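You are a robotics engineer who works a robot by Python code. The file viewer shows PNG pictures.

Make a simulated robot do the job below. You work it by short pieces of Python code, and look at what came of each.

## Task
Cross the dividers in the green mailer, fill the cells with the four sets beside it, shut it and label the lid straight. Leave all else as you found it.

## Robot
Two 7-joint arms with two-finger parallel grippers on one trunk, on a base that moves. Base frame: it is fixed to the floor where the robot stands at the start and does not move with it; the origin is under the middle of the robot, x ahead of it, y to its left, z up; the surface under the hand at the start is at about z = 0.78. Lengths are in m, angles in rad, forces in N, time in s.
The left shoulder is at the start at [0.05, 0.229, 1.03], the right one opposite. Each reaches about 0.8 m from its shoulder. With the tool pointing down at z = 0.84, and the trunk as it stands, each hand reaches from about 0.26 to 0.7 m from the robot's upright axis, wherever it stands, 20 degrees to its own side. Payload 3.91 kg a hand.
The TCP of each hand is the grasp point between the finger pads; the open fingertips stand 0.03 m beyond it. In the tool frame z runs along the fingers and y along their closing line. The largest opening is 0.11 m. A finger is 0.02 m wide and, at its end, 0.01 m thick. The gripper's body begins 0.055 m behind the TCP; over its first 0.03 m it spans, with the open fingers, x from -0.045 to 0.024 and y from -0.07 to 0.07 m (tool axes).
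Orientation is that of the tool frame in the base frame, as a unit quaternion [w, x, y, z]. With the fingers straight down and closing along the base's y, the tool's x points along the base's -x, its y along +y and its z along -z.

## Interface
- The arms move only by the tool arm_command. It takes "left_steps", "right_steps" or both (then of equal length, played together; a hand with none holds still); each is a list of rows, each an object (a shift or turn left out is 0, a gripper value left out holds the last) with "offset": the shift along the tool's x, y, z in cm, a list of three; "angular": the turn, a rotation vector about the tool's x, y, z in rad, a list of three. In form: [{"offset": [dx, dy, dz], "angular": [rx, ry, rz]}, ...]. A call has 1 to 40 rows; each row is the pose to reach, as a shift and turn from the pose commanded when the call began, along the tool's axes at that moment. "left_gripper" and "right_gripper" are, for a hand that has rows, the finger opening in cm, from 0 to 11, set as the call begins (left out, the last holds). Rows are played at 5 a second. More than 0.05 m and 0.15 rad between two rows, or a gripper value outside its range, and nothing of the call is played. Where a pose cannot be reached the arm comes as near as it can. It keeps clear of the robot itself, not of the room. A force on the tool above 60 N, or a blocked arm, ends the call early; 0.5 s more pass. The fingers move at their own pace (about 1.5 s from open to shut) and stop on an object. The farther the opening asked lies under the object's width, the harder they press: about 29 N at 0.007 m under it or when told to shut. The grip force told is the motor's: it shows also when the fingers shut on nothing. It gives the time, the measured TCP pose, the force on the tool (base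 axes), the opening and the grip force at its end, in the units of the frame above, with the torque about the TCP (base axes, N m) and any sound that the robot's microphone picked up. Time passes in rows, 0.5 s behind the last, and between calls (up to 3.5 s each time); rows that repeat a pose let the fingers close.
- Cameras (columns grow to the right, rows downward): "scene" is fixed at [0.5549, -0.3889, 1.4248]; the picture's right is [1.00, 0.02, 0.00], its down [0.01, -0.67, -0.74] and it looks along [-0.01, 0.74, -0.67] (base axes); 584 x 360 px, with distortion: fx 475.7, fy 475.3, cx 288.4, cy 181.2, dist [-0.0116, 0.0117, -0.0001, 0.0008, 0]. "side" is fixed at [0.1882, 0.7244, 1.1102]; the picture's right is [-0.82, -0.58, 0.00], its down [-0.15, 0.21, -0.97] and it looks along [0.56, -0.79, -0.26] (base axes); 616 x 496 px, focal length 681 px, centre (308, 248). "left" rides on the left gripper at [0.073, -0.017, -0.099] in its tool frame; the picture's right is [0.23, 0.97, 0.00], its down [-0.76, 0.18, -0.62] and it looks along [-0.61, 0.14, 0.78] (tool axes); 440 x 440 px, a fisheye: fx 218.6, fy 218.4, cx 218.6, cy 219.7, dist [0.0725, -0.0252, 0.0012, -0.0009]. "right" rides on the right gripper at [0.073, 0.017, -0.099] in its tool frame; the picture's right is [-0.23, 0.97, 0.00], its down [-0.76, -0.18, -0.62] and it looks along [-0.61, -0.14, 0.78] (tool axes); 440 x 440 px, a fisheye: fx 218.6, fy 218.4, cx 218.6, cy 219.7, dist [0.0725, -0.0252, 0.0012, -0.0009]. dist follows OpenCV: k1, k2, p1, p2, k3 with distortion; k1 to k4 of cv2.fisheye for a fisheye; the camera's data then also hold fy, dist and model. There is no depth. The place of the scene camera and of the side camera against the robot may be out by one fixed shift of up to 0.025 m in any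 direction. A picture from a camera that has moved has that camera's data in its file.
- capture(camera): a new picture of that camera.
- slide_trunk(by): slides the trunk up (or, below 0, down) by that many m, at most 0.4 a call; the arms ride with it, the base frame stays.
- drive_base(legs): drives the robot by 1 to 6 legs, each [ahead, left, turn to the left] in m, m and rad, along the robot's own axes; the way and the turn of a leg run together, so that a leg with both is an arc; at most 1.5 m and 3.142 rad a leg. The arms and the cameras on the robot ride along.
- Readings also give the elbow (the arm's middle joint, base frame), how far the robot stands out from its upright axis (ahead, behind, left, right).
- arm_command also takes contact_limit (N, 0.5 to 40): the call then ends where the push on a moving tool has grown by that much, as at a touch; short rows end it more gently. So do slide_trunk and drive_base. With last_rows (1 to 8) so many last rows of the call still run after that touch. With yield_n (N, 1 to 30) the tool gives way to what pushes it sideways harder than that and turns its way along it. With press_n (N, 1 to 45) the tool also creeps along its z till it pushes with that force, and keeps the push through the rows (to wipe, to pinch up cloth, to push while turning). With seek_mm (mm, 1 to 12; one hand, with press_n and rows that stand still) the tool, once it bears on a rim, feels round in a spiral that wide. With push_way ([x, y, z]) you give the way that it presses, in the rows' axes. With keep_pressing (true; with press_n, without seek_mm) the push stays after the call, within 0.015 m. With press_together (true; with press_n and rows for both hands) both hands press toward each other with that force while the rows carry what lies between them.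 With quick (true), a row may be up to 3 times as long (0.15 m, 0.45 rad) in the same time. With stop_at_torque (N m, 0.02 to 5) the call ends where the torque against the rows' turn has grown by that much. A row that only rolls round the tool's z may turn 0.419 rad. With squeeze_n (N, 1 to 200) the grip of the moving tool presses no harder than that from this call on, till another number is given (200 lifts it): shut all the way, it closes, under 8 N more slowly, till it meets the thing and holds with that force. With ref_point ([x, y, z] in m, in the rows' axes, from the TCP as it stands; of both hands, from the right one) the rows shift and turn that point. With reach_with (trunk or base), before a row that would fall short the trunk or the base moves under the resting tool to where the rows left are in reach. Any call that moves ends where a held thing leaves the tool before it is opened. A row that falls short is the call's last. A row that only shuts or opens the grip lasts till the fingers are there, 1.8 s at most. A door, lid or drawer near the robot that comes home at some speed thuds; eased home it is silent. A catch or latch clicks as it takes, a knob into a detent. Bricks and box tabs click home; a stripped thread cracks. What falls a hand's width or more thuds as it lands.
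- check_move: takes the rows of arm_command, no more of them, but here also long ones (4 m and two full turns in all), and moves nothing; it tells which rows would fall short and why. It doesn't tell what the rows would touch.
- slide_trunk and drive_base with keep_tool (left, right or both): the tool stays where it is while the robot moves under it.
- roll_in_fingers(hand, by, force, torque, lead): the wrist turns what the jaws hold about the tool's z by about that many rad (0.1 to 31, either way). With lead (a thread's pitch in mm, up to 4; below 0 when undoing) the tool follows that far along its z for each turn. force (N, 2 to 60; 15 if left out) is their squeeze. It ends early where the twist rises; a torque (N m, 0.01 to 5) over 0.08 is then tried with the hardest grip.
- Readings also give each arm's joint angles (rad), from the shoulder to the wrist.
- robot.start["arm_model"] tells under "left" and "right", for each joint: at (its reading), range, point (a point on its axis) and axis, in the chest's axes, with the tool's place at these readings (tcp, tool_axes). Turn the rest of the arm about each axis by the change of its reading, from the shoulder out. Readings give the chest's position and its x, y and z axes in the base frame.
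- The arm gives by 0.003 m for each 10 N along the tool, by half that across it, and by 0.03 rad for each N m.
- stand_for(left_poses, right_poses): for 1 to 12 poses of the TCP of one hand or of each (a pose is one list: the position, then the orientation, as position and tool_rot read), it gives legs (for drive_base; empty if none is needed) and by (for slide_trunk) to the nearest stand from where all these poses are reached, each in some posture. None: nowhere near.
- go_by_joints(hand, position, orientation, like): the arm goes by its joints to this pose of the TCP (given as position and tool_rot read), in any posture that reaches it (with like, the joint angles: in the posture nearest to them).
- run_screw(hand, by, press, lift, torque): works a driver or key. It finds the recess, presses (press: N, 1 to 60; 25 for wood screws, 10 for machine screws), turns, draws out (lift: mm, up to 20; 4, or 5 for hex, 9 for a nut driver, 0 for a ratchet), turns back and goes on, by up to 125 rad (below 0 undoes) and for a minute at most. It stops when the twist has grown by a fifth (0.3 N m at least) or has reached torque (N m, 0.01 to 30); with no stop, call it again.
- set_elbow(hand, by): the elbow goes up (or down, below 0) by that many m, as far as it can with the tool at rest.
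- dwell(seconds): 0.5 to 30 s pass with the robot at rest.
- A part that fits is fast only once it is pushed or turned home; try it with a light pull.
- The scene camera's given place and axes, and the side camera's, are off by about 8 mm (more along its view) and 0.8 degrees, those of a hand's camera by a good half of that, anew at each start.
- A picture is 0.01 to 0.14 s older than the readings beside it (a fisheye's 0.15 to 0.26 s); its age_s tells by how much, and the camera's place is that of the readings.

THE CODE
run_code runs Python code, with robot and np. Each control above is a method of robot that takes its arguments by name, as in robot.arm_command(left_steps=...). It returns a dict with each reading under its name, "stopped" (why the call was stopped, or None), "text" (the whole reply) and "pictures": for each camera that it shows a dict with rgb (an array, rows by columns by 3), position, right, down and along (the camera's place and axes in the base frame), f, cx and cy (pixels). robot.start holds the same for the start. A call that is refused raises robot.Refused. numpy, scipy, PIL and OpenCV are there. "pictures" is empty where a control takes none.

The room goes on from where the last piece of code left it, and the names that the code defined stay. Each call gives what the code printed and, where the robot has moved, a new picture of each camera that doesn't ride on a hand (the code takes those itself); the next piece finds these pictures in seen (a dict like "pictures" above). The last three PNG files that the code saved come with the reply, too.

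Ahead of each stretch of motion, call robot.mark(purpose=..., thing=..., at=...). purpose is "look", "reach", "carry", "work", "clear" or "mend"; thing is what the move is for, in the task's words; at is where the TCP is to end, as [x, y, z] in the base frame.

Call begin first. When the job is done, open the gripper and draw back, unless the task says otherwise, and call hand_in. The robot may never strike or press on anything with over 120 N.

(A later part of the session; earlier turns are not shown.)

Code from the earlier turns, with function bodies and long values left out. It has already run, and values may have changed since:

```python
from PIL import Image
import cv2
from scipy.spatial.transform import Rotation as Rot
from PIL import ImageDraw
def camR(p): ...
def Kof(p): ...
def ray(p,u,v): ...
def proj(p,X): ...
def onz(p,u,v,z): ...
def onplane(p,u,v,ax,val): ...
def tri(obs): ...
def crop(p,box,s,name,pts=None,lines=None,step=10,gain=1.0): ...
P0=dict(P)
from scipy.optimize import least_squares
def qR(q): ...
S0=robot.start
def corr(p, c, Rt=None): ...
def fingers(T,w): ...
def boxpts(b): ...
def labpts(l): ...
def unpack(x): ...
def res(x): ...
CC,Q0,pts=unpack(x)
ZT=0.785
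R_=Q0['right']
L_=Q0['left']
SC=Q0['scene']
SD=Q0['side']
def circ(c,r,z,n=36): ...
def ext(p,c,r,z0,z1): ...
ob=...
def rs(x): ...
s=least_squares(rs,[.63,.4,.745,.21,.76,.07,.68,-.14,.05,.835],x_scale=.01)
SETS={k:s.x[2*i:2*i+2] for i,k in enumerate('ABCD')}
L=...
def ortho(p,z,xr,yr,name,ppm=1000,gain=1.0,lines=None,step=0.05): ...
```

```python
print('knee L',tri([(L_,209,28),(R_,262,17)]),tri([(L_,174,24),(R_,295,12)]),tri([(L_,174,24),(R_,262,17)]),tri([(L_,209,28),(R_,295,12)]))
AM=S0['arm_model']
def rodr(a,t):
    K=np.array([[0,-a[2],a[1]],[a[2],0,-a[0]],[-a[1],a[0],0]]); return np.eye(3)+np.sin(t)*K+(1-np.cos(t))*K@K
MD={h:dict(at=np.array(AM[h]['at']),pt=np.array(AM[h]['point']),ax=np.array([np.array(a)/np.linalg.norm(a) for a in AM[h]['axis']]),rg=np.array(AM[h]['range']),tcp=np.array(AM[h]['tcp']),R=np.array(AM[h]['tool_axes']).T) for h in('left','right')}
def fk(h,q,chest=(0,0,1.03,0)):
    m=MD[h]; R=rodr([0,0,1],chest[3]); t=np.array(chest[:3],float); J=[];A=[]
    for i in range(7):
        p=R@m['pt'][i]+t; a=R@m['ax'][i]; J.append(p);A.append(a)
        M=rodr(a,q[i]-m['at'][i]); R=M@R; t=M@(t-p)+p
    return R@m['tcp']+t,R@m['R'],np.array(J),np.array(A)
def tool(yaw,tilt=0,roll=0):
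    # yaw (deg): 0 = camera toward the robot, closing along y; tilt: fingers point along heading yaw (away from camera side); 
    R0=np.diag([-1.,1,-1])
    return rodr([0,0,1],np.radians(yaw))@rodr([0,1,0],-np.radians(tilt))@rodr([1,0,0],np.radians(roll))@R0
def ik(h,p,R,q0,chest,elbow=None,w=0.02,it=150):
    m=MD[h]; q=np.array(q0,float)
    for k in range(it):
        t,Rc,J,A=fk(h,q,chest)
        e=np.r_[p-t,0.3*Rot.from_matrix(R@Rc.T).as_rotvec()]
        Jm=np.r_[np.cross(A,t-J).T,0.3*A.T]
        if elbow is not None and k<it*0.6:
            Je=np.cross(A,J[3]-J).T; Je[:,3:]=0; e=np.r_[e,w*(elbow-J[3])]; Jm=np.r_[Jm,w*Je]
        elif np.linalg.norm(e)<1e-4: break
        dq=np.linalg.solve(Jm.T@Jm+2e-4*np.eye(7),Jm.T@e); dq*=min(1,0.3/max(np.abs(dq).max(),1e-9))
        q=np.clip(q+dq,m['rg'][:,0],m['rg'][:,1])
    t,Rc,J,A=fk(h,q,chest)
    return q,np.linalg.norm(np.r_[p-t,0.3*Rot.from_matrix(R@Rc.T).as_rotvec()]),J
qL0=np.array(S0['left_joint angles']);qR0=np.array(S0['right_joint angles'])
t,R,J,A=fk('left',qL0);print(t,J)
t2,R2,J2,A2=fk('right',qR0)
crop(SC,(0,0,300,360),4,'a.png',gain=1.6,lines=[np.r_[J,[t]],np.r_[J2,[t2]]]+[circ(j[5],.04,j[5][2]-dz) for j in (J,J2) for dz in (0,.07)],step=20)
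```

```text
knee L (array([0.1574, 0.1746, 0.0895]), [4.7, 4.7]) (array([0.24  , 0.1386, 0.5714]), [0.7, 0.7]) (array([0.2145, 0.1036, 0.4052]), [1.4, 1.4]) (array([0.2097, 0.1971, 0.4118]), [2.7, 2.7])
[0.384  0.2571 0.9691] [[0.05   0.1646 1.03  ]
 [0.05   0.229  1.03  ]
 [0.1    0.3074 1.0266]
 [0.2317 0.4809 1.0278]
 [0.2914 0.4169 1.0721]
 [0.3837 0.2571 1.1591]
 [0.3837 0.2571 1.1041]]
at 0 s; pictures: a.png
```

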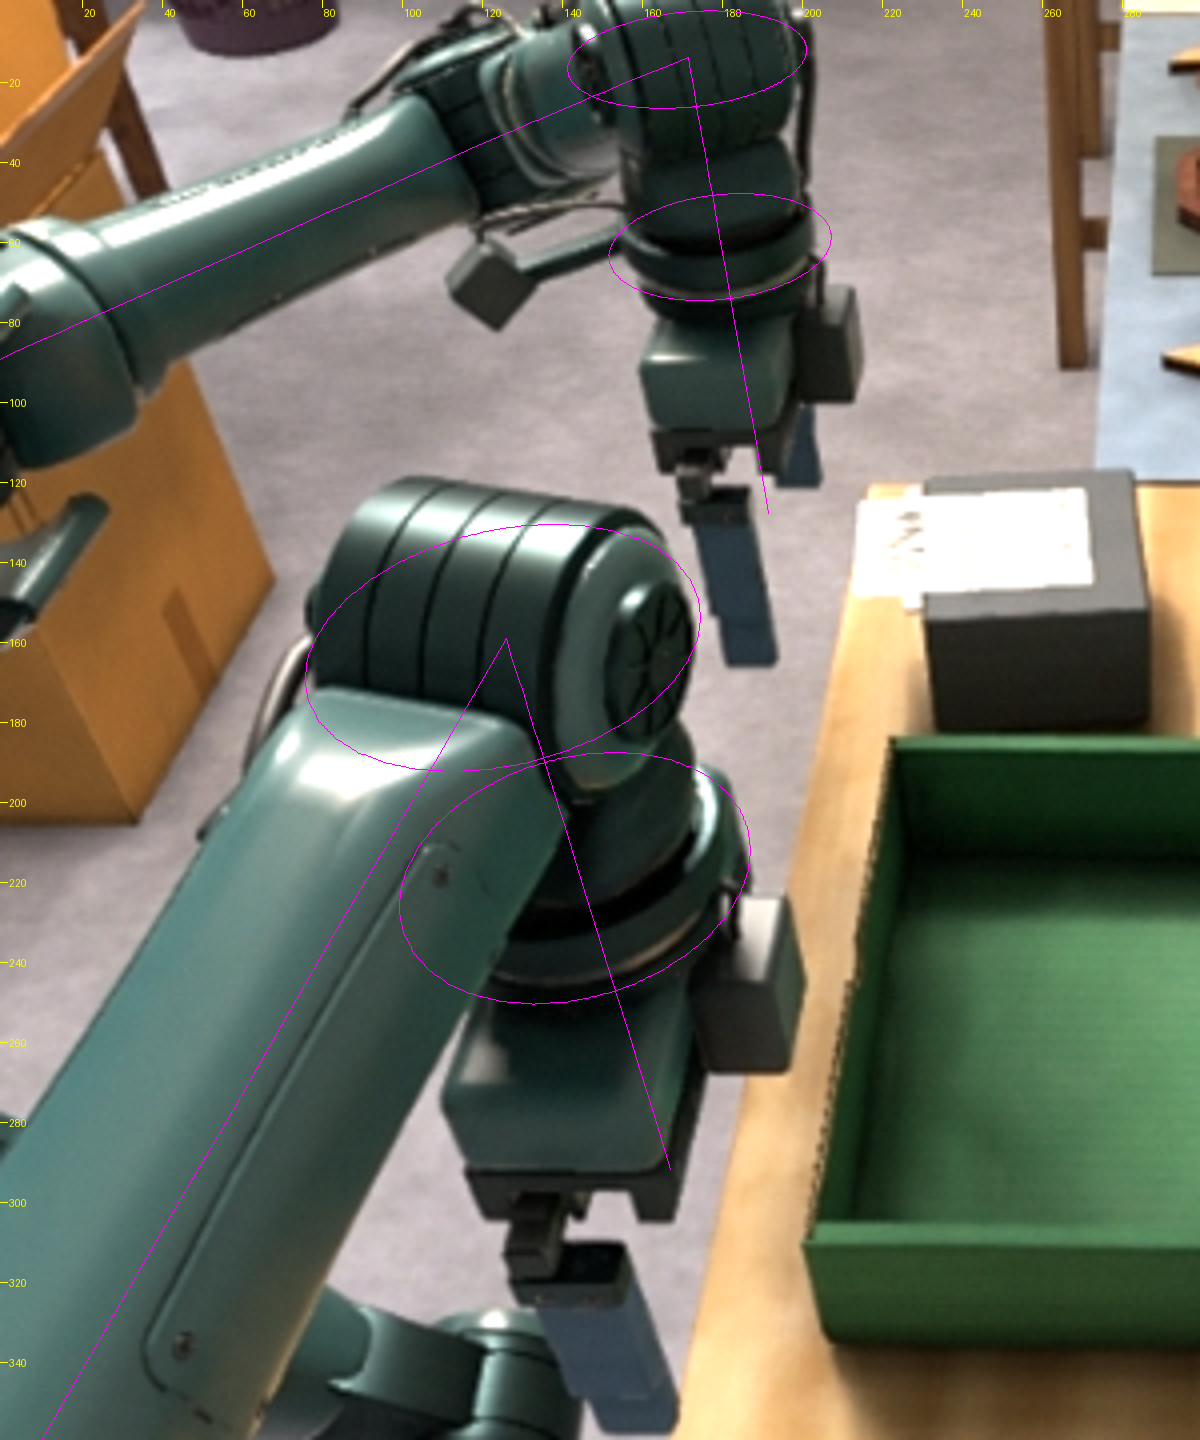

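```python
def sdbox(X,c,hs,R=None):
    Y=(X-c) if R is None else (X-c)@R
    d=np.abs(Y)-hs; return np.linalg.norm(np.maximum(d,0),axis=1)+np.minimum(d.max(1),0)
def sdcyl(X,c,r,z0,z1):
    d=np.stack([np.hypot(X[:,0]-c[0],X[:,1]-c[1])-r,np.abs(X[:,2]-(z0+z1)/2)-(z1-z0)/2],1); return np.linalg.norm(np.maximum(d,0),axis=1)+np.minimum(d.max(1),0)
def B6(x0,x1,y0,y1,z0,z1): return (np.array([x0+x1,y0+y1,z0+z1])/2,np.array([x1-x0,y1-y0,z1-z0])/2)
ENV={'lid':B6(.643,.650,-.005,.245,.785,1.075),'flap':B6(.643,.652,.0,.24,1.07,1.135),'wings':B6(.643,.650,-.058,.297,.90,1.05),'wings2':B6(.643,.650,-.04,.28,.86,1.06),
'wall':B6(.835,1.2,-1,2,0,2),'table':B6(.37,.84,-.257,.54,.74,.786),'disp':B6(.42,.53,.325,.445,.78,.86),
'front':B6(.4226,.4256,-.008,.248,.785,.853),'wl':B6(.4226,.646,.239,.248,.785,.853),'wr':B6(.4226,.646,-.008,.001,.785,.853),'rwall':B6(-1,2,-1.5,-.76,0,2)}
def handsph(h,w):
    s=-1 if h=='left' else 1; L=[]
    for sg in(1,-1):
        for z in np.arange(.024,-.046,-.008):
            for xx in(-.005,.005):
                L.append((xx,sg*(w/2+.005),z,.005))
                if z<.002: L.append((xx,sg*(w/2+.012),z,.005))
        L.append((0,sg*(w/2+.006),-.05,.014))
    for y in np.arange(-.045,.046,.015):
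        for z in(-.068,-.085):
            for xx in(-.011,.011): L.append((xx,y,z,.014))
    for z in(-.075,-.095):
        for y in(-.012,.012): L.append((-.032,y,z,.015))
    for z in(-.12,-.14,-.165): L.append((0,0,z,.038))
    L.append((0,0,-.19,.047)); L.append((.082,s*.019,-.11,.023)); L.append((.055,s*.012,-.12,.012))
    return np.array(L)
def armsph(h,q,chest,w):
    t,R,J,A=fk(h,q,chest); H=handsph(h,w)
    X=[t+H[:,:3]@R.T];r=[H[:,3]]
    X.append(np.linspace(J[5],J[3],11)[1:]); r.append(np.array([.037]*6+[.045,.048,.05,.055]))
    X.append(np.linspace(J[3],J[1],8)[1:]); r.append(np.full(7,.05))
    return np.concatenate(X),np.concatenate(r)
def clear(X,r,env=None,sets=()):
    best=(9,None,None)
    for k,b in (env or ENV).items():
        d=sdbox(X,*b)-r; i=d.argmin()
        if d[i]<best[0]: best=(round(float(d[i]),4),k,int(i))
    for k in sets:
        d=sdcyl(X,SETS[k],.05,.786,.835)-r; i=d.argmin()
        if d[i]<best[0]: best=(round(float(d[i]),4),k,int(i))
    return best
import time; t0=time.time()
for h,k,sg,q0 in(('right','C',1,qR0),('left','B',-1,qL0)):
  for ch in[(.15,.0,0),(.15,.1,0),(.2,0,0),(.2,.1,0),(.12,.0,.5*sg),(.12,.1,.5*sg),(.12,.2,.5*sg)]:
    for tilt in(15,25,40):
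      best=None
      for cz in(1.08,1.2):
        chest=(ch[0],ch[1],cz,ch[2])
        for yaw in(60,75,90):
          R=tool(sg*yaw,tilt); p=np.r_[SETS[k],.82]-R[:,2]*.02
          for ez in(0,.2):
            q,e,J=ik(h,p,R,q0,chest,elbow=np.array([.5,p[1]-sg*.3,1.0+ez]),w=.1,it=50)
            if e<.002:
                c=clear(*armsph(h,q,chest,.11),env={a:ENV[a] for a in('lid','flap','wings','wall')})
                if best is None or c[0]>best[0][0]: best=(c,cz,yaw,ez,J[3].round(2))
      print(k,ch,tilt,best)
print(time.time()-t0)
```

```text
C (0.15, 0.0, 0) 15 None
C (0.15, 0.0, 0) 25 None
C (0.15, 0.0, 0) 40 None
C (0.15, 0.1, 0) 15 None
C (0.15, 0.1, 0) 25 None
C (0.15, 0.1, 0) 40 None
C (0.2, 0, 0) 15 None
C (0.2, 0, 0) 25 None
C (0.2, 0, 0) 40 ((-0.0184, 'wings', 97), 1.08, 60, 0.2, array([ 0.55, -0.26,  1.16]))
C (0.2, 0.1, 0) 15 None
C (0.2, 0.1, 0) 25 None
C (0.2, 0.1, 0) 40 None
C (0.12, 0.0, 0.5) 15 None
C (0.12, 0.0, 0.5) 25 ((-0.012, 'wings', 102), 1.2, 60, 0.2, array([ 0.58, -0.23,  1.18]))
C (0.12, 0.0, 0.5) 40 ((-0.0184, 'wings', 97), 1.08, 60, 0.2, array([ 0.56, -0.26,  1.16]))
C (0.12, 0.1, 0.5) 15 None
C (0.12, 0.1, 0.5) 25 None
C (0.12, 0.1, 0.5) 40 None
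C (0.12, 0.2, 0.5) 15 None
C (0.12, 0.2, 0.5) 25 None
C (0.12, 0.2, 0.5) 40 None
B (0.15, 0.0, 0) 15 ((-0.0221, 'wings', 102), 1.08, 75, 0, array([0.45, 0.4 , 1.03]))
B (0.15, 0.0, 0) 25 ((0.0028, 'wings', 102), 1.08, 90, 0, array([0.45, 0.41, 1.02]))
B (0.15, 0.0, 0) 40 ((0.0114, 'lid', 50), 1.08, 90, 0, array([0.44, 0.41, 1.02]))
B (0.15, 0.1, 0) 15 ((-0.0095, 'wings', 102), 1.08, 90, 0, array([0.48, 0.44, 1.02]))
B (0.15, 0.1, 0) 25 ((0.0086, 'lid', 61), 1.08, 90, 0, array([0.47, 0.46, 1.02]))
B (0.15, 0.1, 0) 40 ((0.0114, 'lid', 50), 1.08, 90, 0, array([0.46, 0.48, 1.01]))
B (0.2, 0, 0) 15 ((-0.0115, 'wings', 102), 1.2, 90, 0.2, array([0.5 , 0.41, 1.16]))
B (0.2, 0, 0) 25 ((0.0086, 'lid', 61), 1.08, 90, 0, array([0.47, 0.44, 1.02]))
B (0.2, 0, 0) 40 ((0.0114, 'lid', 50), 1.08, 90, 0, array([0.45, 0.46, 1.02]))
B (0.2, 0.1, 0) 15 ((0.0042, 'wings', 102), 1.08, 90, 0, array([0.51, 0.48, 1.01]))
B (0.2, 0.1, 0) 25 ((0.0086, 'lid', 61), 1.08, 90, 0, array([0.5 , 0.5 , 1.01]))
B (0.2, 0.1, 0) 40 ((0.0114, 'lid', 38), 1.08, 90, 0, array([0.48, 0.52, 1.01]))
B (0.12, 0.0, -0.5) 15 ((-0.0146, 'wings', 102), 1.2, 90, 0.2, array([0.5 , 0.39, 1.16]))
B (0.12, 0.0, -0.5) 25 ((0.0065, 'wings', 102), 1.08, 90, 0.2, array([0.47, 0.42, 1.1 ]))
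B (0.12, 0.0, -0.5) 40 ((0.0115, 'lid', 50), 1.08, 90, 0.2, array([0.46, 0.42, 1.09]))
B (0.12, 0.1, -0.5) 15 ((0.0019, 'wings', 102), 1.2, 90, 0.2, array([0.53, 0.45, 1.16]))
B (0.12, 0.1, -0.5) 25 ((0.0087, 'lid', 61), 1.08, 90, 0.2, array([0.51, 0.47, 1.14]))
B (0.12, 0.1, -0.5) 40 ((0.0114, 'lid', 38), 1.08, 90, 0, array([0.47, 0.5 , 1.01]))
B (0.12, 0.2, -0.5) 15 ((0.0084, 'lid', 61), 1.08, 90, 0, array([0.54, 0.51, 1.  ]))
B (0.12, 0.2, -0.5) 25 ((0.0086, 'lid', 61), 1.08, 90, 0, array([0.53, 0.53, 0.99]))
B (0.12, 0.2, -0.5) 40 ((0.0114, 'lid', 38), 1.08, 90, 0, array([0.51, 0.56, 0.99]))
19.88603448867798
at 0 s; pictures: none, as the robot has not moved
```

```python
def swivels(h,p,R,chest,q0,n=5):
    out=[]
    S=np.array(chest[:3])+rodr([0,0,1],chest[3])@MD[h]['pt'][1]; W=p-R[:,2]*.19
    u=(W-S); d=np.linalg.norm(u); u/=d
    if d>0.605: return out
    side=np.cross(u,[0,0,1.]); side/=np.linalg.norm(side); up=np.cross(side,u)
    if h=='left': side=-side
    rad=np.sqrt(max(.306**2-(d/2)**2,0))
    for a in np.radians(np.linspace(-40,60,n)):
        E=(S+W)/2+rad*(np.cos(a)*side+np.sin(a)*up)
        q,e,J=ik(h,p,R,q0,chest,elbow=E,w=.3,it=40)
        if e<.002: out.append((round(np.degrees(a)),q,J)); 
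    return out
t0=time.time()
E4={a:ENV[a] for a in('lid','flap','wings','wall')}
for ch in[(.12,-.05,.7),(.12,-.15,.7),(.1,-.05,.95),(.1,-.15,.95),(.15,-.1,.6)]:
    for tilt in(15,22,30):
        for cz in(1.08,1.2):
          chest=(ch[0],ch[1],cz,ch[2]); best=None
          for yaw in(75,90):
            R=tool(yaw,tilt); p=np.r_[SETS['C'],.82]-R[:,2]*.02
            l=[(a,clear(*armsph('right',q,chest,.11),env=E4)) for a,q,J in swivels('right',p,R,chest,qR0,3)]
            if l: print(ch,cz,tilt,yaw,[(a,c[0],c[2]) for a,c in l])
print(time.time()-t0)
```

```text
7.6127402782440186
at 0 s; pictures: none, as the robot has not moved
```

```python
chest=(.12,-.05,1.1,.7); R=tool(90,22); p=np.r_[SETS['C'],.82]-R[:,2]*.02
S=np.array(chest[:3])+rodr([0,0,1],chest[3])@MD['right']['pt'][1]; W=p-R[:,2]*.19
print(S,W,np.linalg.norm(W-S))
for h in MD:
    pt=MD[h]['pt']; print(np.linalg.norm(pt[3]-pt[1]),np.linalg.norm(pt[5]-pt[3]))
    for q4 in(0.035,.2,.4,.6):
        q=MD[h]['at'].copy(); q[3]=q4; J=fk(h,q)[2]; print(q4,np.linalg.norm(J[5]-J[1]))
print(ik('right',p,R,qR0,chest))
print(robot.stand_for(right_poses=[list(p)+list(np.roll(Rot.from_matrix(R).as_quat(),1))])['text'])
```

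```text
[ 0.3058 -0.1929  1.1   ] [ 0.7461 -0.0116  1.0147] 0.48377012248315654
0.3106158077110694 0.30070320916145876
0.035 0.6106149403820355
0.2 0.6109554495076753
0.4 0.6057997865959941
0.6 0.5945928272200945
0.31061606526385593 0.3006679730200741
0.035 0.610579952785069
0.2 0.6109205289484763
0.4 0.6057652762432897
0.6 0.5945590838563468
(array([ 1.2278,  1.0048, -1.3396,  1.4499, -1.5696,  1.1436, -3.002 ]), np.float64(0.18714098029531795), array([[ 0.2643, -0.1437,  1.1   ],
       [ 0.3058, -0.1929,  1.1   ],
       [ 0.3923, -0.2227,  1.0832],
       [ 0.6003, -0.2732,  1.0429],
       [ 0.6588, -0.1953,  1.0315],
       [ 0.7453, -0.0113,  1.0149],
       [ 0.7454,  0.0092,  0.9638]]))
legs: [[0.225, 0.075, 0.0]]
by: 0.0
at 0 s; pictures: scene, side
```

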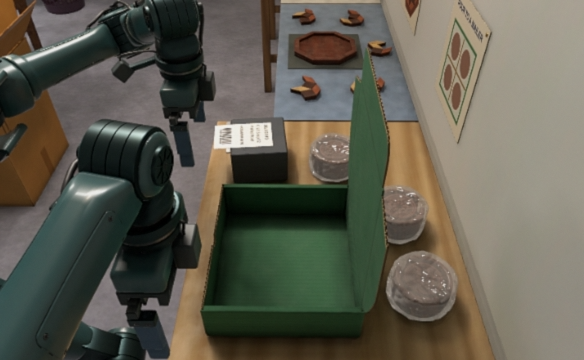

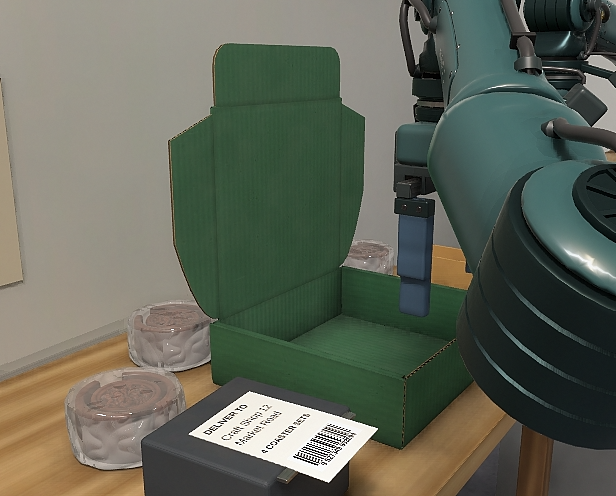

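```python
qRb=qR0.copy(); qRb[6]=0
t0=time.time()
for ch in[(.12,-.05,.7),(.12,-.15,.7),(.1,-.05,.95),(.1,-.15,.95),(.15,-.1,.6),(.2,-.1,.3)]:
    for tilt in(15,22,30):
        for cz in(1.08,1.2):
          chest=(ch[0],ch[1],cz,ch[2]); best=None
          for yaw in(-90,):
            R=tool(yaw,-tilt); p=np.r_[SETS['C'],.82]-R[:,2]*.02
            l=[(a,clear(*armsph('right',q,chest,.11),env=E4)) for a,q,J in swivels('right',p,R,chest,qRb,3)]
            if l: print(ch,cz,tilt,yaw,[(a,c[0],c[2]) for a,c in l])
print(time.time()-t0)
```

```text
(0.12, -0.05, 0.7) 1.08 15 -90 [(-40, -0.0003, 103), (10, 0.0139, 30), (60, 0.014, 30)]
(0.12, -0.05, 0.7) 1.2 15 -90 [(-40, -0.0095, 103), (10, 0.0139, 30), (60, 0.014, 30)]
(0.12, -0.05, 0.7) 1.08 22 -90 [(-40, 0.0119, 102), (10, 0.0139, 30), (60, 0.014, 30)]
(0.12, -0.05, 0.7) 1.2 22 -90 [(-40, 0.0038, 102), (10, 0.0139, 30)]
(0.12, -0.05, 0.7) 1.08 30 -90 [(-40, 0.0139, 30), (10, 0.0139, 30)]
(0.12, -0.05, 0.7) 1.2 30 -90 [(-40, 0.0139, 30), (10, 0.0139, 30)]
(0.12, -0.15, 0.7) 1.08 15 -90 [(-40, 0.0051, 103), (10, 0.0139, 30), (60, 0.0106, 103)]
(0.12, -0.15, 0.7) 1.2 15 -90 [(-40, -0.0041, 103), (10, 0.0115, 103), (60, 0.014, 30)]
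(0.12, -0.15, 0.7) 1.08 22 -90 [(-40, 0.0139, 30), (10, 0.0139, 30), (60, 0.0142, 30)]
(0.12, -0.15, 0.7) 1.2 22 -90 [(-40, 0.01, 102), (10, 0.0139, 30), (60, 0.0141, 30)]
(0.12, -0.15, 0.7) 1.08 30 -90 [(-40, 0.0139, 30), (10, 0.0139, 30)]
(0.12, -0.15, 0.7) 1.2 30 -90 [(-40, 0.0139, 30), (10, 0.0139, 30)]
(0.1, -0.05, 0.95) 1.08 15 -90 [(-40, -0.0037, 103), (10, 0.0139, 30), (60, 0.0139, 30)]
(0.1, -0.05, 0.95) 1.2 15 -90 [(-40, -0.0137, 103), (10, 0.0139, 30), (60, 0.0139, 30)]
(0.1, -0.05, 0.95) 1.08 22 -90 [(-40, 0.0088, 102), (10, 0.0139, 30), (60, 0.0139, 30)]
(0.1, -0.05, 0.95) 1.2 22 -90 [(-40, -0.0002, 102), (10, 0.0139, 30), (60, 0.0139, 30)]
(0.1, -0.05, 0.95) 1.08 30 -90 [(-40, 0.0139, 30), (10, 0.0139, 30), (60, 0.0139, 30)]
(0.1, -0.05, 0.95) 1.2 30 -90 [(-40, 0.0125, 102), (10, 0.0139, 30), (60, 0.0139, 30)]
(0.1, -0.15, 0.95) 1.08 15 -90 [(-40, 0.0071, 103), (10, 0.0139, 30), (60, 0.0139, 30)]
(0.1, -0.15, 0.95) 1.2 15 -90 [(-40, -0.0017, 103), (10, 0.0139, 30), (60, 0.014, 30)]
(0.1, -0.15, 0.95) 1.08 22 -90 [(-40, 0.0139, 30), (10, 0.0139, 30), (60, 0.0139, 30)]
(0.1, -0.15, 0.95) 1.2 22 -90 [(-40, 0.0104, 102), (10, 0.0139, 30), (60, 0.0141, 30)]
(0.1, -0.15, 0.95) 1.08 30 -90 [(-40, 0.0139, 30), (10, 0.0139, 30), (60, 0.0139, 30)]
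(0.1, -0.15, 0.95) 1.2 30 -90 [(-40, 0.0139, 30), (10, 0.0139, 30)]
(0.15, -0.1, 0.6) 1.08 15 -90 [(-40, 0.0099, 103), (10, 0.0139, 30), (60, 0.0142, 30)]
(0.15, -0.1, 0.6) 1.2 15 -90 [(-40, 0.0012, 103), (10, 0.0139, 30), (60, 0.0142, 30)]
(0.15, -0.1, 0.6) 1.08 22 -90 [(-40, 0.0139, 30), (10, 0.0139, 30)]
(0.15, -0.1, 0.6) 1.2 22 -90 [(-40, 0.013, 102), (10, 0.0139, 30)]
(0.15, -0.1, 0.6) 1.08 30 -90 [(-40, 0.0139, 30), (10, 0.0139, 30)]
(0.15, -0.1, 0.6) 1.2 30 -90 [(-40, 0.0139, 30), (10, 0.0139, 30)]
(0.2, -0.1, 0.3) 1.08 15 -90 [(-40, 0.0087, 103), (10, 0.0139, 30), (60, 0.0121, 103)]
(0.2, -0.1, 0.3) 1.2 15 -90 [(-40, -0.0003, 103), (10, 0.0139, 30), (60, 0.014, 30)]
(0.2, -0.1, 0.3) 1.08 22 -90 [(-40, 0.0139, 30), (10, 0.0139, 30), (60, 0.0141, 30)]
(0.2, -0.1, 0.3) 1.2 22 -90 [(-40, 0.013, 102), (10, 0.0139, 30)]
(0.2, -0.1, 0.3) 1.08 30 -90 [(-40, 0.0139, 30), (10, 0.0139, 30)]
(0.2, -0.1, 0.3) 1.2 30 -90 [(-40, 0.0139, 30), (10, 0.0139, 30)]
3.2133727073669434
at 0 s; pictures: none, as the robot has not moved
```

```python
from scipy.spatial.transform import Slerp
ST=dict(S0)
def upd(r):
    global ST
    for k,v in r.items():
        if k not in('pictures',): ST[k]=v
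def pose(h): return np.array(ST[h+'_position'],float),qR(ST[h+'_tool_rot'])
def chestnow():
    a=np.array(ST['chest axes']); return (*ST['chest position'],float(np.arctan2(a[0][1],a[0][0])))
def dense(start,wps,blend=0.04):
    # polyline with rounded corners; returns positions, rotations, arc measure
    Ps=[start[0]]+[np.array(w[0],float) for w in wps]; Rs=[start[1]]+[w[1] for w in wps]
    seg=[max(np.linalg.norm(Ps[i+1]-Ps[i]),0.28*Rot.from_matrix(Rs[i+1]@Rs[i].T).magnitude(),1e-5) for i in range(len(wps))]
    s=np.r_[0,np.cumsum(seg)]; sl=Slerp(s,Rot.from_matrix(np.array(Rs)))
    def lin(u): u=min(max(u,0),s[-1]); return np.array([np.interp(u,s,[p[k] for p in Ps]) for k in range(3)]),sl(u)
    bl=[min(wps[i][2] if len(wps[i])>2 else blend,seg[i]/2,seg[i+1]/2) for i in range(len(wps)-1)]
    def f(u):
        for i,b in enumerate(bl):
            c=s[i+1]
            if b>0 and abs(u-c)<b:
                t=(u-c+b)/(2*b); a=lin(c-b+t*b); d=lin(c+t*b)
                return a[0]*(1-t)+d[0]*t,(a[1]*Rot.from_rotvec(t*(a[1].inv()*d[1]).as_rotvec())).as_matrix()
        p,r=lin(u); return p,r.as_matrix()
    return f,s[-1]
def prof(n,a=0.25,b=0.3):
    t=(np.arange(400)+.5)/400; v=np.minimum(1,np.minimum(t/a if a else 1,(1-t)/b if b else 1)); c=np.r_[0,np.cumsum(v)]; c/=c[-1]
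    return np.interp(np.arange(1,n+1)/n,np.linspace(0,1,401),c)
def plan(left=None,right=None,v=0.034,n=None,blend=0.04,a=.25,b=.3):
    F={h:dense(pose(h),w,blend) for h,w in(('left',left),('right',right)) if w}
    if n is None: n=max(2,int(np.ceil(max(L for f,L in F.values())/v/(1-a/2-b/2))))
    n=min(n,40)
    return {h:[f(u*L) for u in prof(n,a,b)] for h,(f,L) in F.items()}
def rows(h,traj):
    p0,R0=pose(h)
    return [{'offset':[float(x) for x in R0.T@(p-p0)*100],'angular':[float(x) for x in Rot.from_matrix(R0.T@R).as_rotvec()]} for p,R in traj]
def sim(tr,env=None,sets=(),w=None,chest=None,q0=None,verbose=True):
    chest=chest or chestnow(); q={h:np.array((q0 or {}).get(h,ST[h+'_joint angles'])) for h in MD}; w=w or {}
    n=len(next(iter(tr.values()))); worst={h:(9,) for h in tr}; hh=(9,); err={h:0 for h in tr}
    for i in range(n):
        S={}
        for h in MD:
            if h in tr:
                q[h],e,J=ik(h,*tr[h][i],q[h],chest,it=25); err[h]=max(err[h],e)
            S[h]=armsph(h,q[h],chest,w.get(h,ST[h+'_gripper_width']))
            if h in tr:
                c=clear(*S[h],env=env,sets=sets)
                if c[0]<worst[h][0]: worst[h]=c+(i,)
        D=np.linalg.norm(S['left'][0][:,None]-S['right'][0][None],axis=2)-S['left'][1][:,None]-S['right'][1][None]
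        if D.min()<hh[0]: hh=(round(float(D.min()),4),i)
    if verbose: print('n',n,'clear',worst,'arms',hh,'ikerr',{h:round(float(e),4) for h,e in err.items()},{h:q[h].round(2) for h in tr})
    return q
def show(r):
    print('stopped:',r.get('stopped'),'t',r.get('t'))
    for h in MD:
        if h+'_position' in r: print(h,r[h+'_position'],r[h+'_tool_rot'],'F',r.get(h+'_ft_force'),'T',r.get(h+'_torque'),'w',r.get(h+'_gripper_width'),'gf',r.get(h+'_finger_force'),'q',np.round(r.get(h+'_joint angles'),2),'el',r.get(h+'_elbow'))
    for l in r['text'].split('\n'):
        if not l.startswith(('left_','right_','t:','trunk travel','chest axes','stands out')): print('  ',l)
def go(tr,lg=None,rg=None,quiet=False,**kw):
    a={h+'_steps':rows(h,t) for h,t in tr.items()}
    if lg is not None: a['left_gripper']=lg
    if rg is not None: a['right_gripper']=rg
    r=robot.arm_command(**a,**kw); upd(r)
    if not quiet: show(r)
    for h,t in tr.items():
        p,R=pose(h); print('  err',h,((p-t[-1][0])*1000).round(1),(Rot.from_matrix(R@t[-1][1].T).as_rotvec()*57.3).round(2))
    return r
def chk(tr):
    r=robot.check_move(**{h+'_steps':rows(h,t) for h,t in tr.items()}); print(r['text']); return r
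LOG=[]
def cap(c):
    p=robot.capture(camera=c)['pictures'][c]; Rt=pose(c)[1] if c in MD else None
    q=corr(p,CC[c],Rt); q['raw']=p; q['Rt']=Rt; q['cam']=c; q['tcp']=pose(c) if c in MD else None; LOG.append(q); return q
TIP=0.028
def attip(tip,R): return (np.array(tip,float)-R[:,2]*TIP,R)
RL=tool(0,25); RR=tool(0,-5)
hovL=attip([.425,-.1415,.885],RL); hovR=attip([.568,-.201,.89],RR)
tr=plan(left=[([.385,.05,.96],tool(0,12)),hovL],right=[([.52,-.19,.965],tool(0,-3)),hovR],blend=.08)
q=sim(tr,sets='ABCD',w={'left':.03,'right':.03}); chk(tr)
for tl,trr in((25,-5),(30,-5),(25,-12)):
    t={'left':[attip([.456,.12,.826],tool(0,tl))],'right':[attip([.537,.057,.826],tool(-90,trr))]}
    qq=dict(q); qq['right']=q['right']+[0,0,0,0,0,0,1.5]
    sim({h:v*3 for h,v in t.items()},w={'left':.003,'right':.003},q0=qq)
```

```text
n 17 clear {'left': (0.0606, 'wr', 1, 10), 'right': (0.098, 'wings', 88, 16)} arms (0.0637, 15) ikerr {'left': 0.0001, 'right': 0.0001} {'left': array([ 1.62, -0.17, -1.45,  1.52,  1.17, -1.73,  1.64]), 'right': array([ 1.71,  0.48, -1.56,  1.09, -1.45,  1.76, -2.52])}
every row is in reach
n 3 clear {'left': (0.0062, 'front', 44, 0), 'right': (0.0385, 'table', 31, 0)} arms (0.0405, 0) ikerr {'left': 0.0, 'right': 0.0} {'left': array([ 1.48,  0.7 , -1.49,  2.12,  1.09, -1.55,  1.41]), 'right': array([ 1.6 , -0.01, -1.57,  0.99, -1.5 ,  1.51, -0.56])}
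n 3 clear {'left': (0.0032, 'front', 44, 0), 'right': (0.0385, 'table', 31, 0)} arms (0.0484, 2) ikerr {'left': 0.0, 'right': 0.0} {'left': array([ 1.49,  0.71, -1.54,  2.18,  0.99, -1.53,  1.48]), 'right': array([ 1.6 , -0.01, -1.57,  0.99, -1.5 ,  1.51, -0.56])}
n 3 clear {'left': (0.0062, 'front', 44, 0), 'right': (0.0379, 'table', 31, 0)} arms (0.0441, 2) ikerr {'left': 0.0, 'right': 0.0} {'left': array([ 1.48,  0.7 , -1.49,  2.12,  1.09, -1.55,  1.41]), 'right': array([ 1.57,  0.07, -1.54,  1.09, -1.48,  1.42, -0.57])}
at 0 s; pictures: scene, side
```

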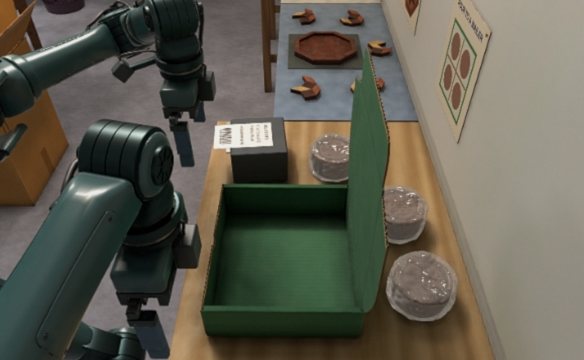

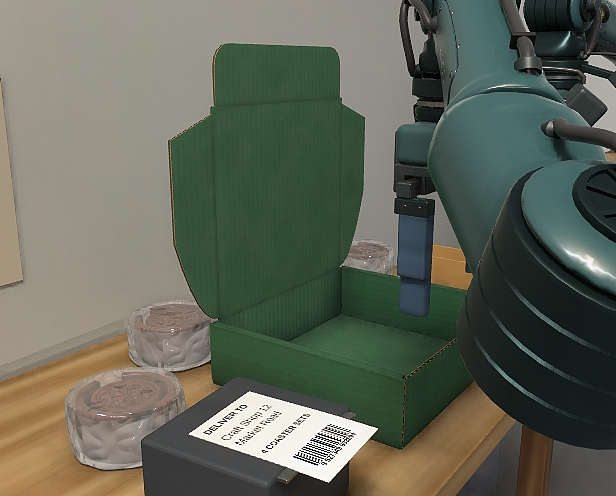

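```python
robot.mark(purpose='reach',thing='the two dividers',at=list(map(float,attip([.425,-.1415,.826],RL)[0])))
r=go(tr,lg=3.0,rg=3.0)
L1=cap('left');R1=cap('right')
D1=[[(.400,-.141,.847),(.612,-.141,.847),(.612,-.141,.788),(.400,-.141,.788),(.400,-.141,.847)]]
D2=[[(.393,-.201,.847),(.617,-.201,.847),(.617,-.201,.788),(.393,-.201,.788),(.393,-.201,.847)]]
crop(L1,(60,60,380,300),4,'a.png',lines=D1+D2)
crop(R1,(60,0,380,300),4,'b.png',lines=D1+D2)
```

```text
stopped: None t 3.8
left [0.4127, -0.1408, 0.911] [0.216, -0.001, 0.976, 0.002] F [-0.3, 0.4, -0.8] T [0.0, -0.01, -0.07] w 0.0306 gf 0.1 q [ 1.76 -0.17 -1.58  1.52  1.33 -1.59  1.68] el [0.3454, 0.1557, 1.0881]
right [0.5697, -0.2031, 0.9159] [-0.044, -0.001, 0.999, 0.0] F [0.6, 0.2, -0.8] T [-0.01, 0.01, -0.03] w 0.0297 gf 0.0 q [ 1.7   0.49 -1.56  1.09 -1.45  1.76 -2.52] el [0.33, -0.354, 1.0675]
   left joints allow a turn about the tool's z of: [4.712, -1.571]
   right joints allow a turn about the tool's z of: [5.585, -0.349]
   robot x, y, heading: [-0.0019, 0.0033, 0.004]
   chest position: [0.0003, 0.0, 1.0308]
  err left [-0.5  0.7  0.6] [0.2  0.04 0.16]
  err right [-0.7 -2.1 -2. ] [0.   0.04 0.11]
at 4 s; pictures: scene, side, a.png, b.png
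```

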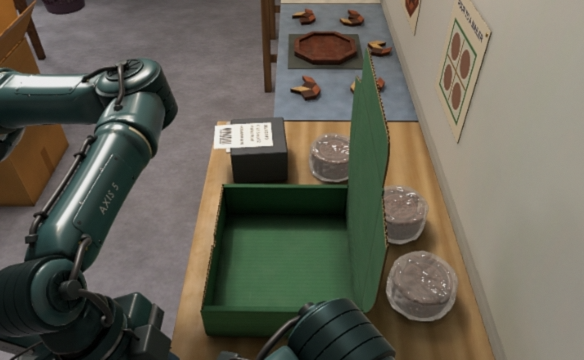

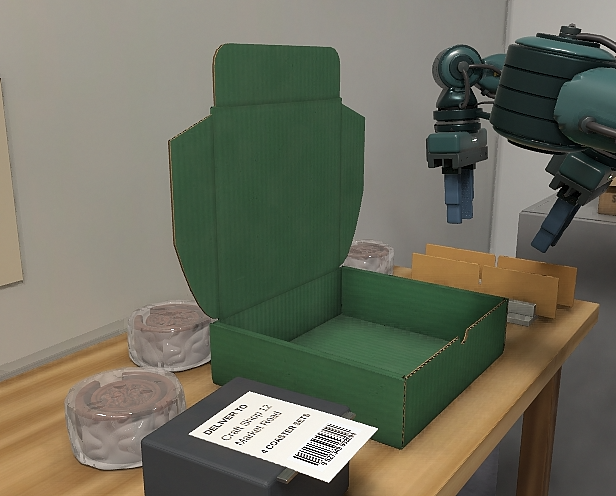

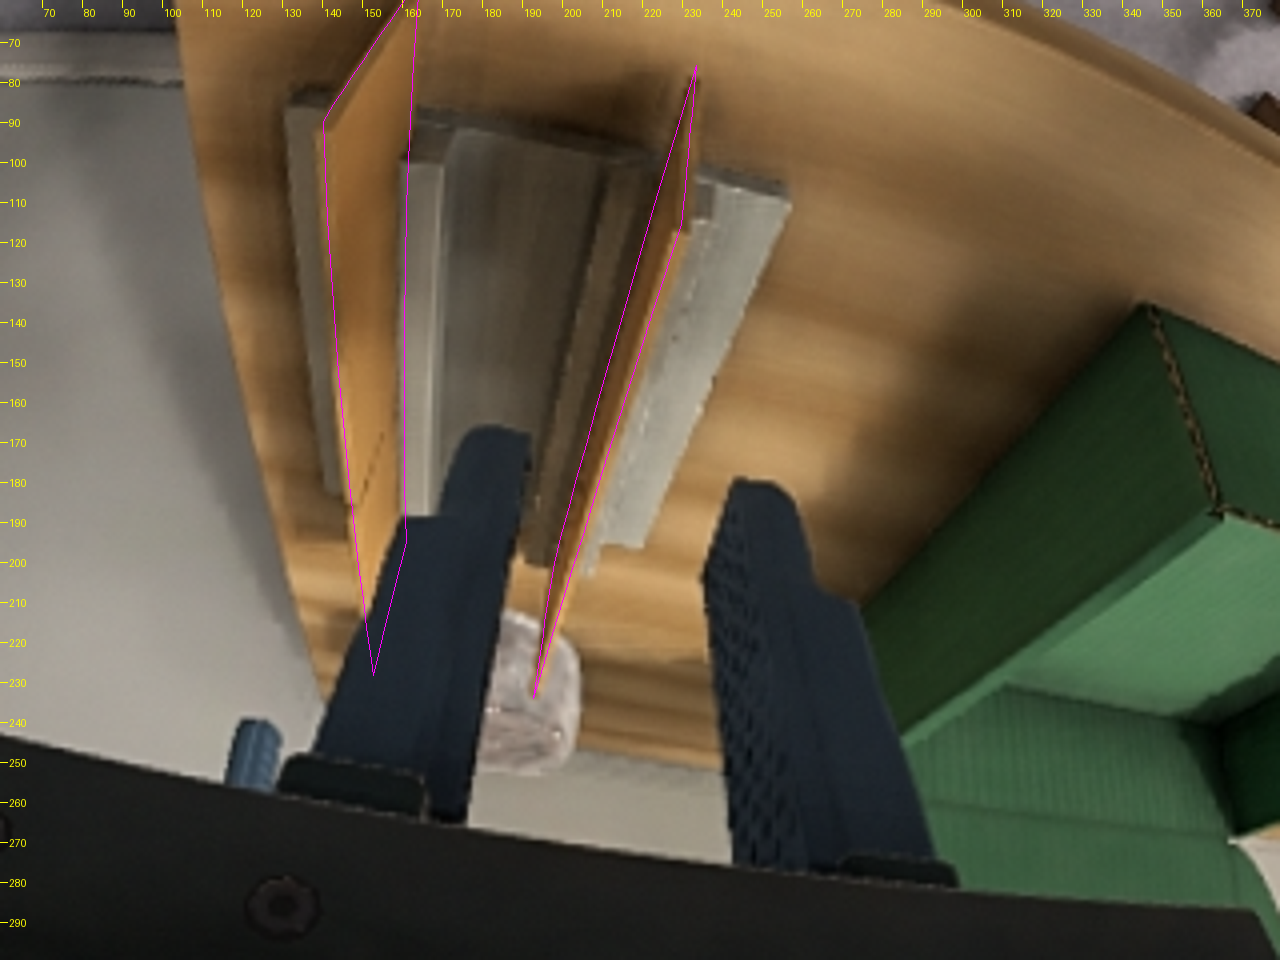

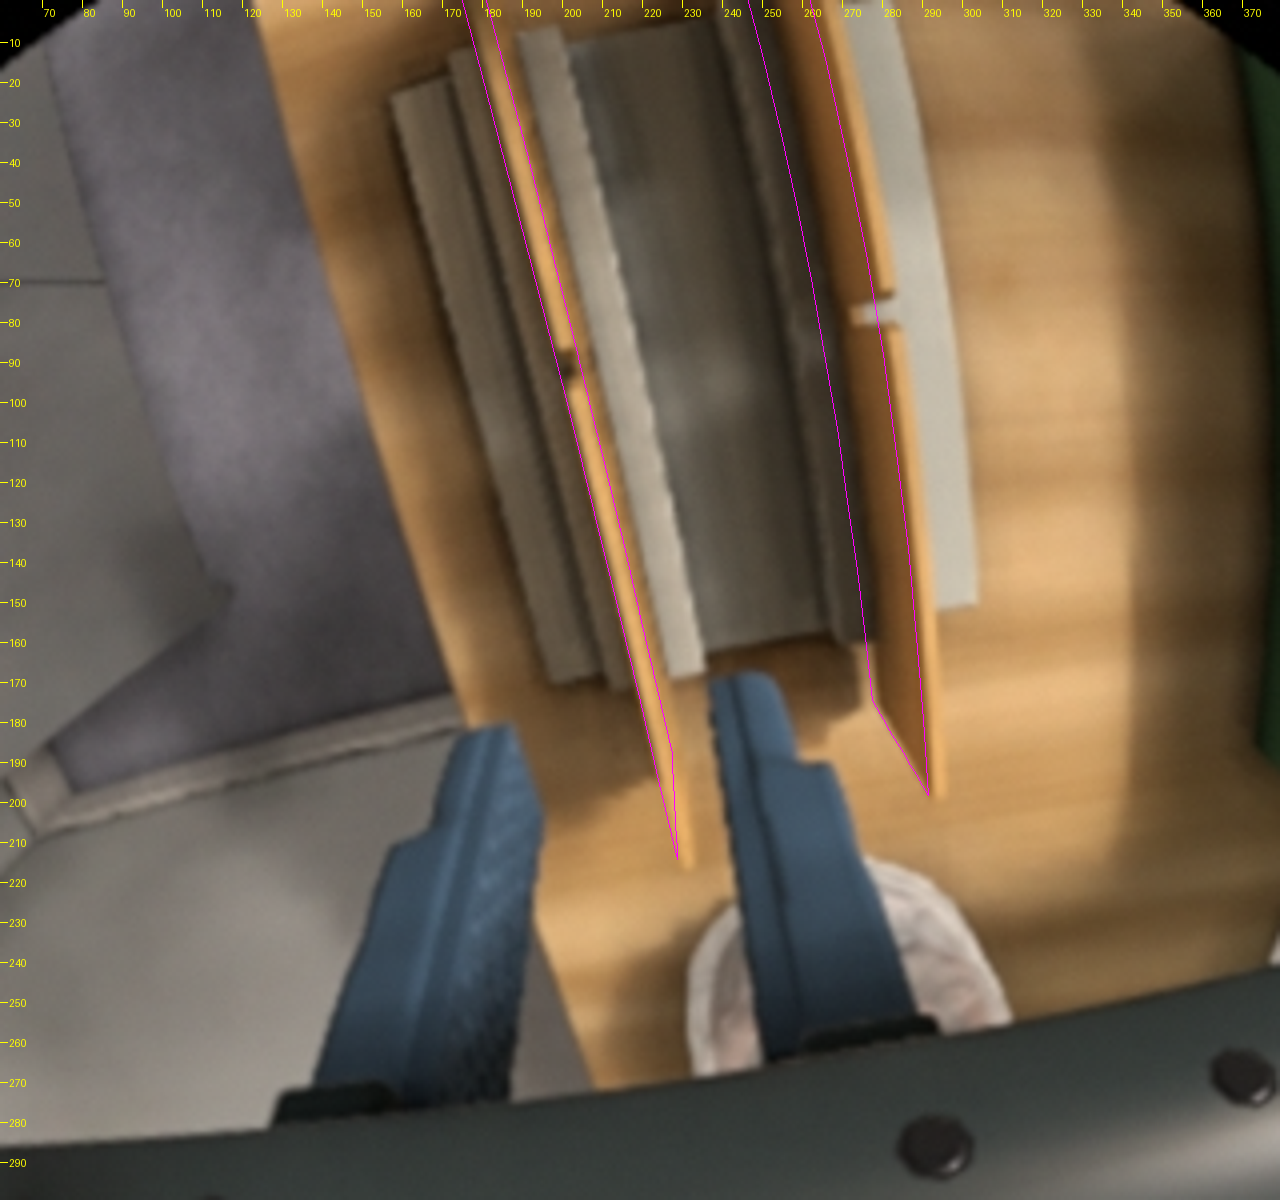

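```python
SD1=cap('side');SC1=cap('scene')
crop(SD1,(400,230,600,340),7,'a.png')
crop(R1,(180,50,310,110),10,'b.png')
crop(SD1,(410,130,616,270),6,'c.png',lines=fingers(pose('left'),.0306)+fingers(pose('right'),.0297),gain=1.3)
```

```text
at 4 s; pictures: a.png, b.png, c.png
```

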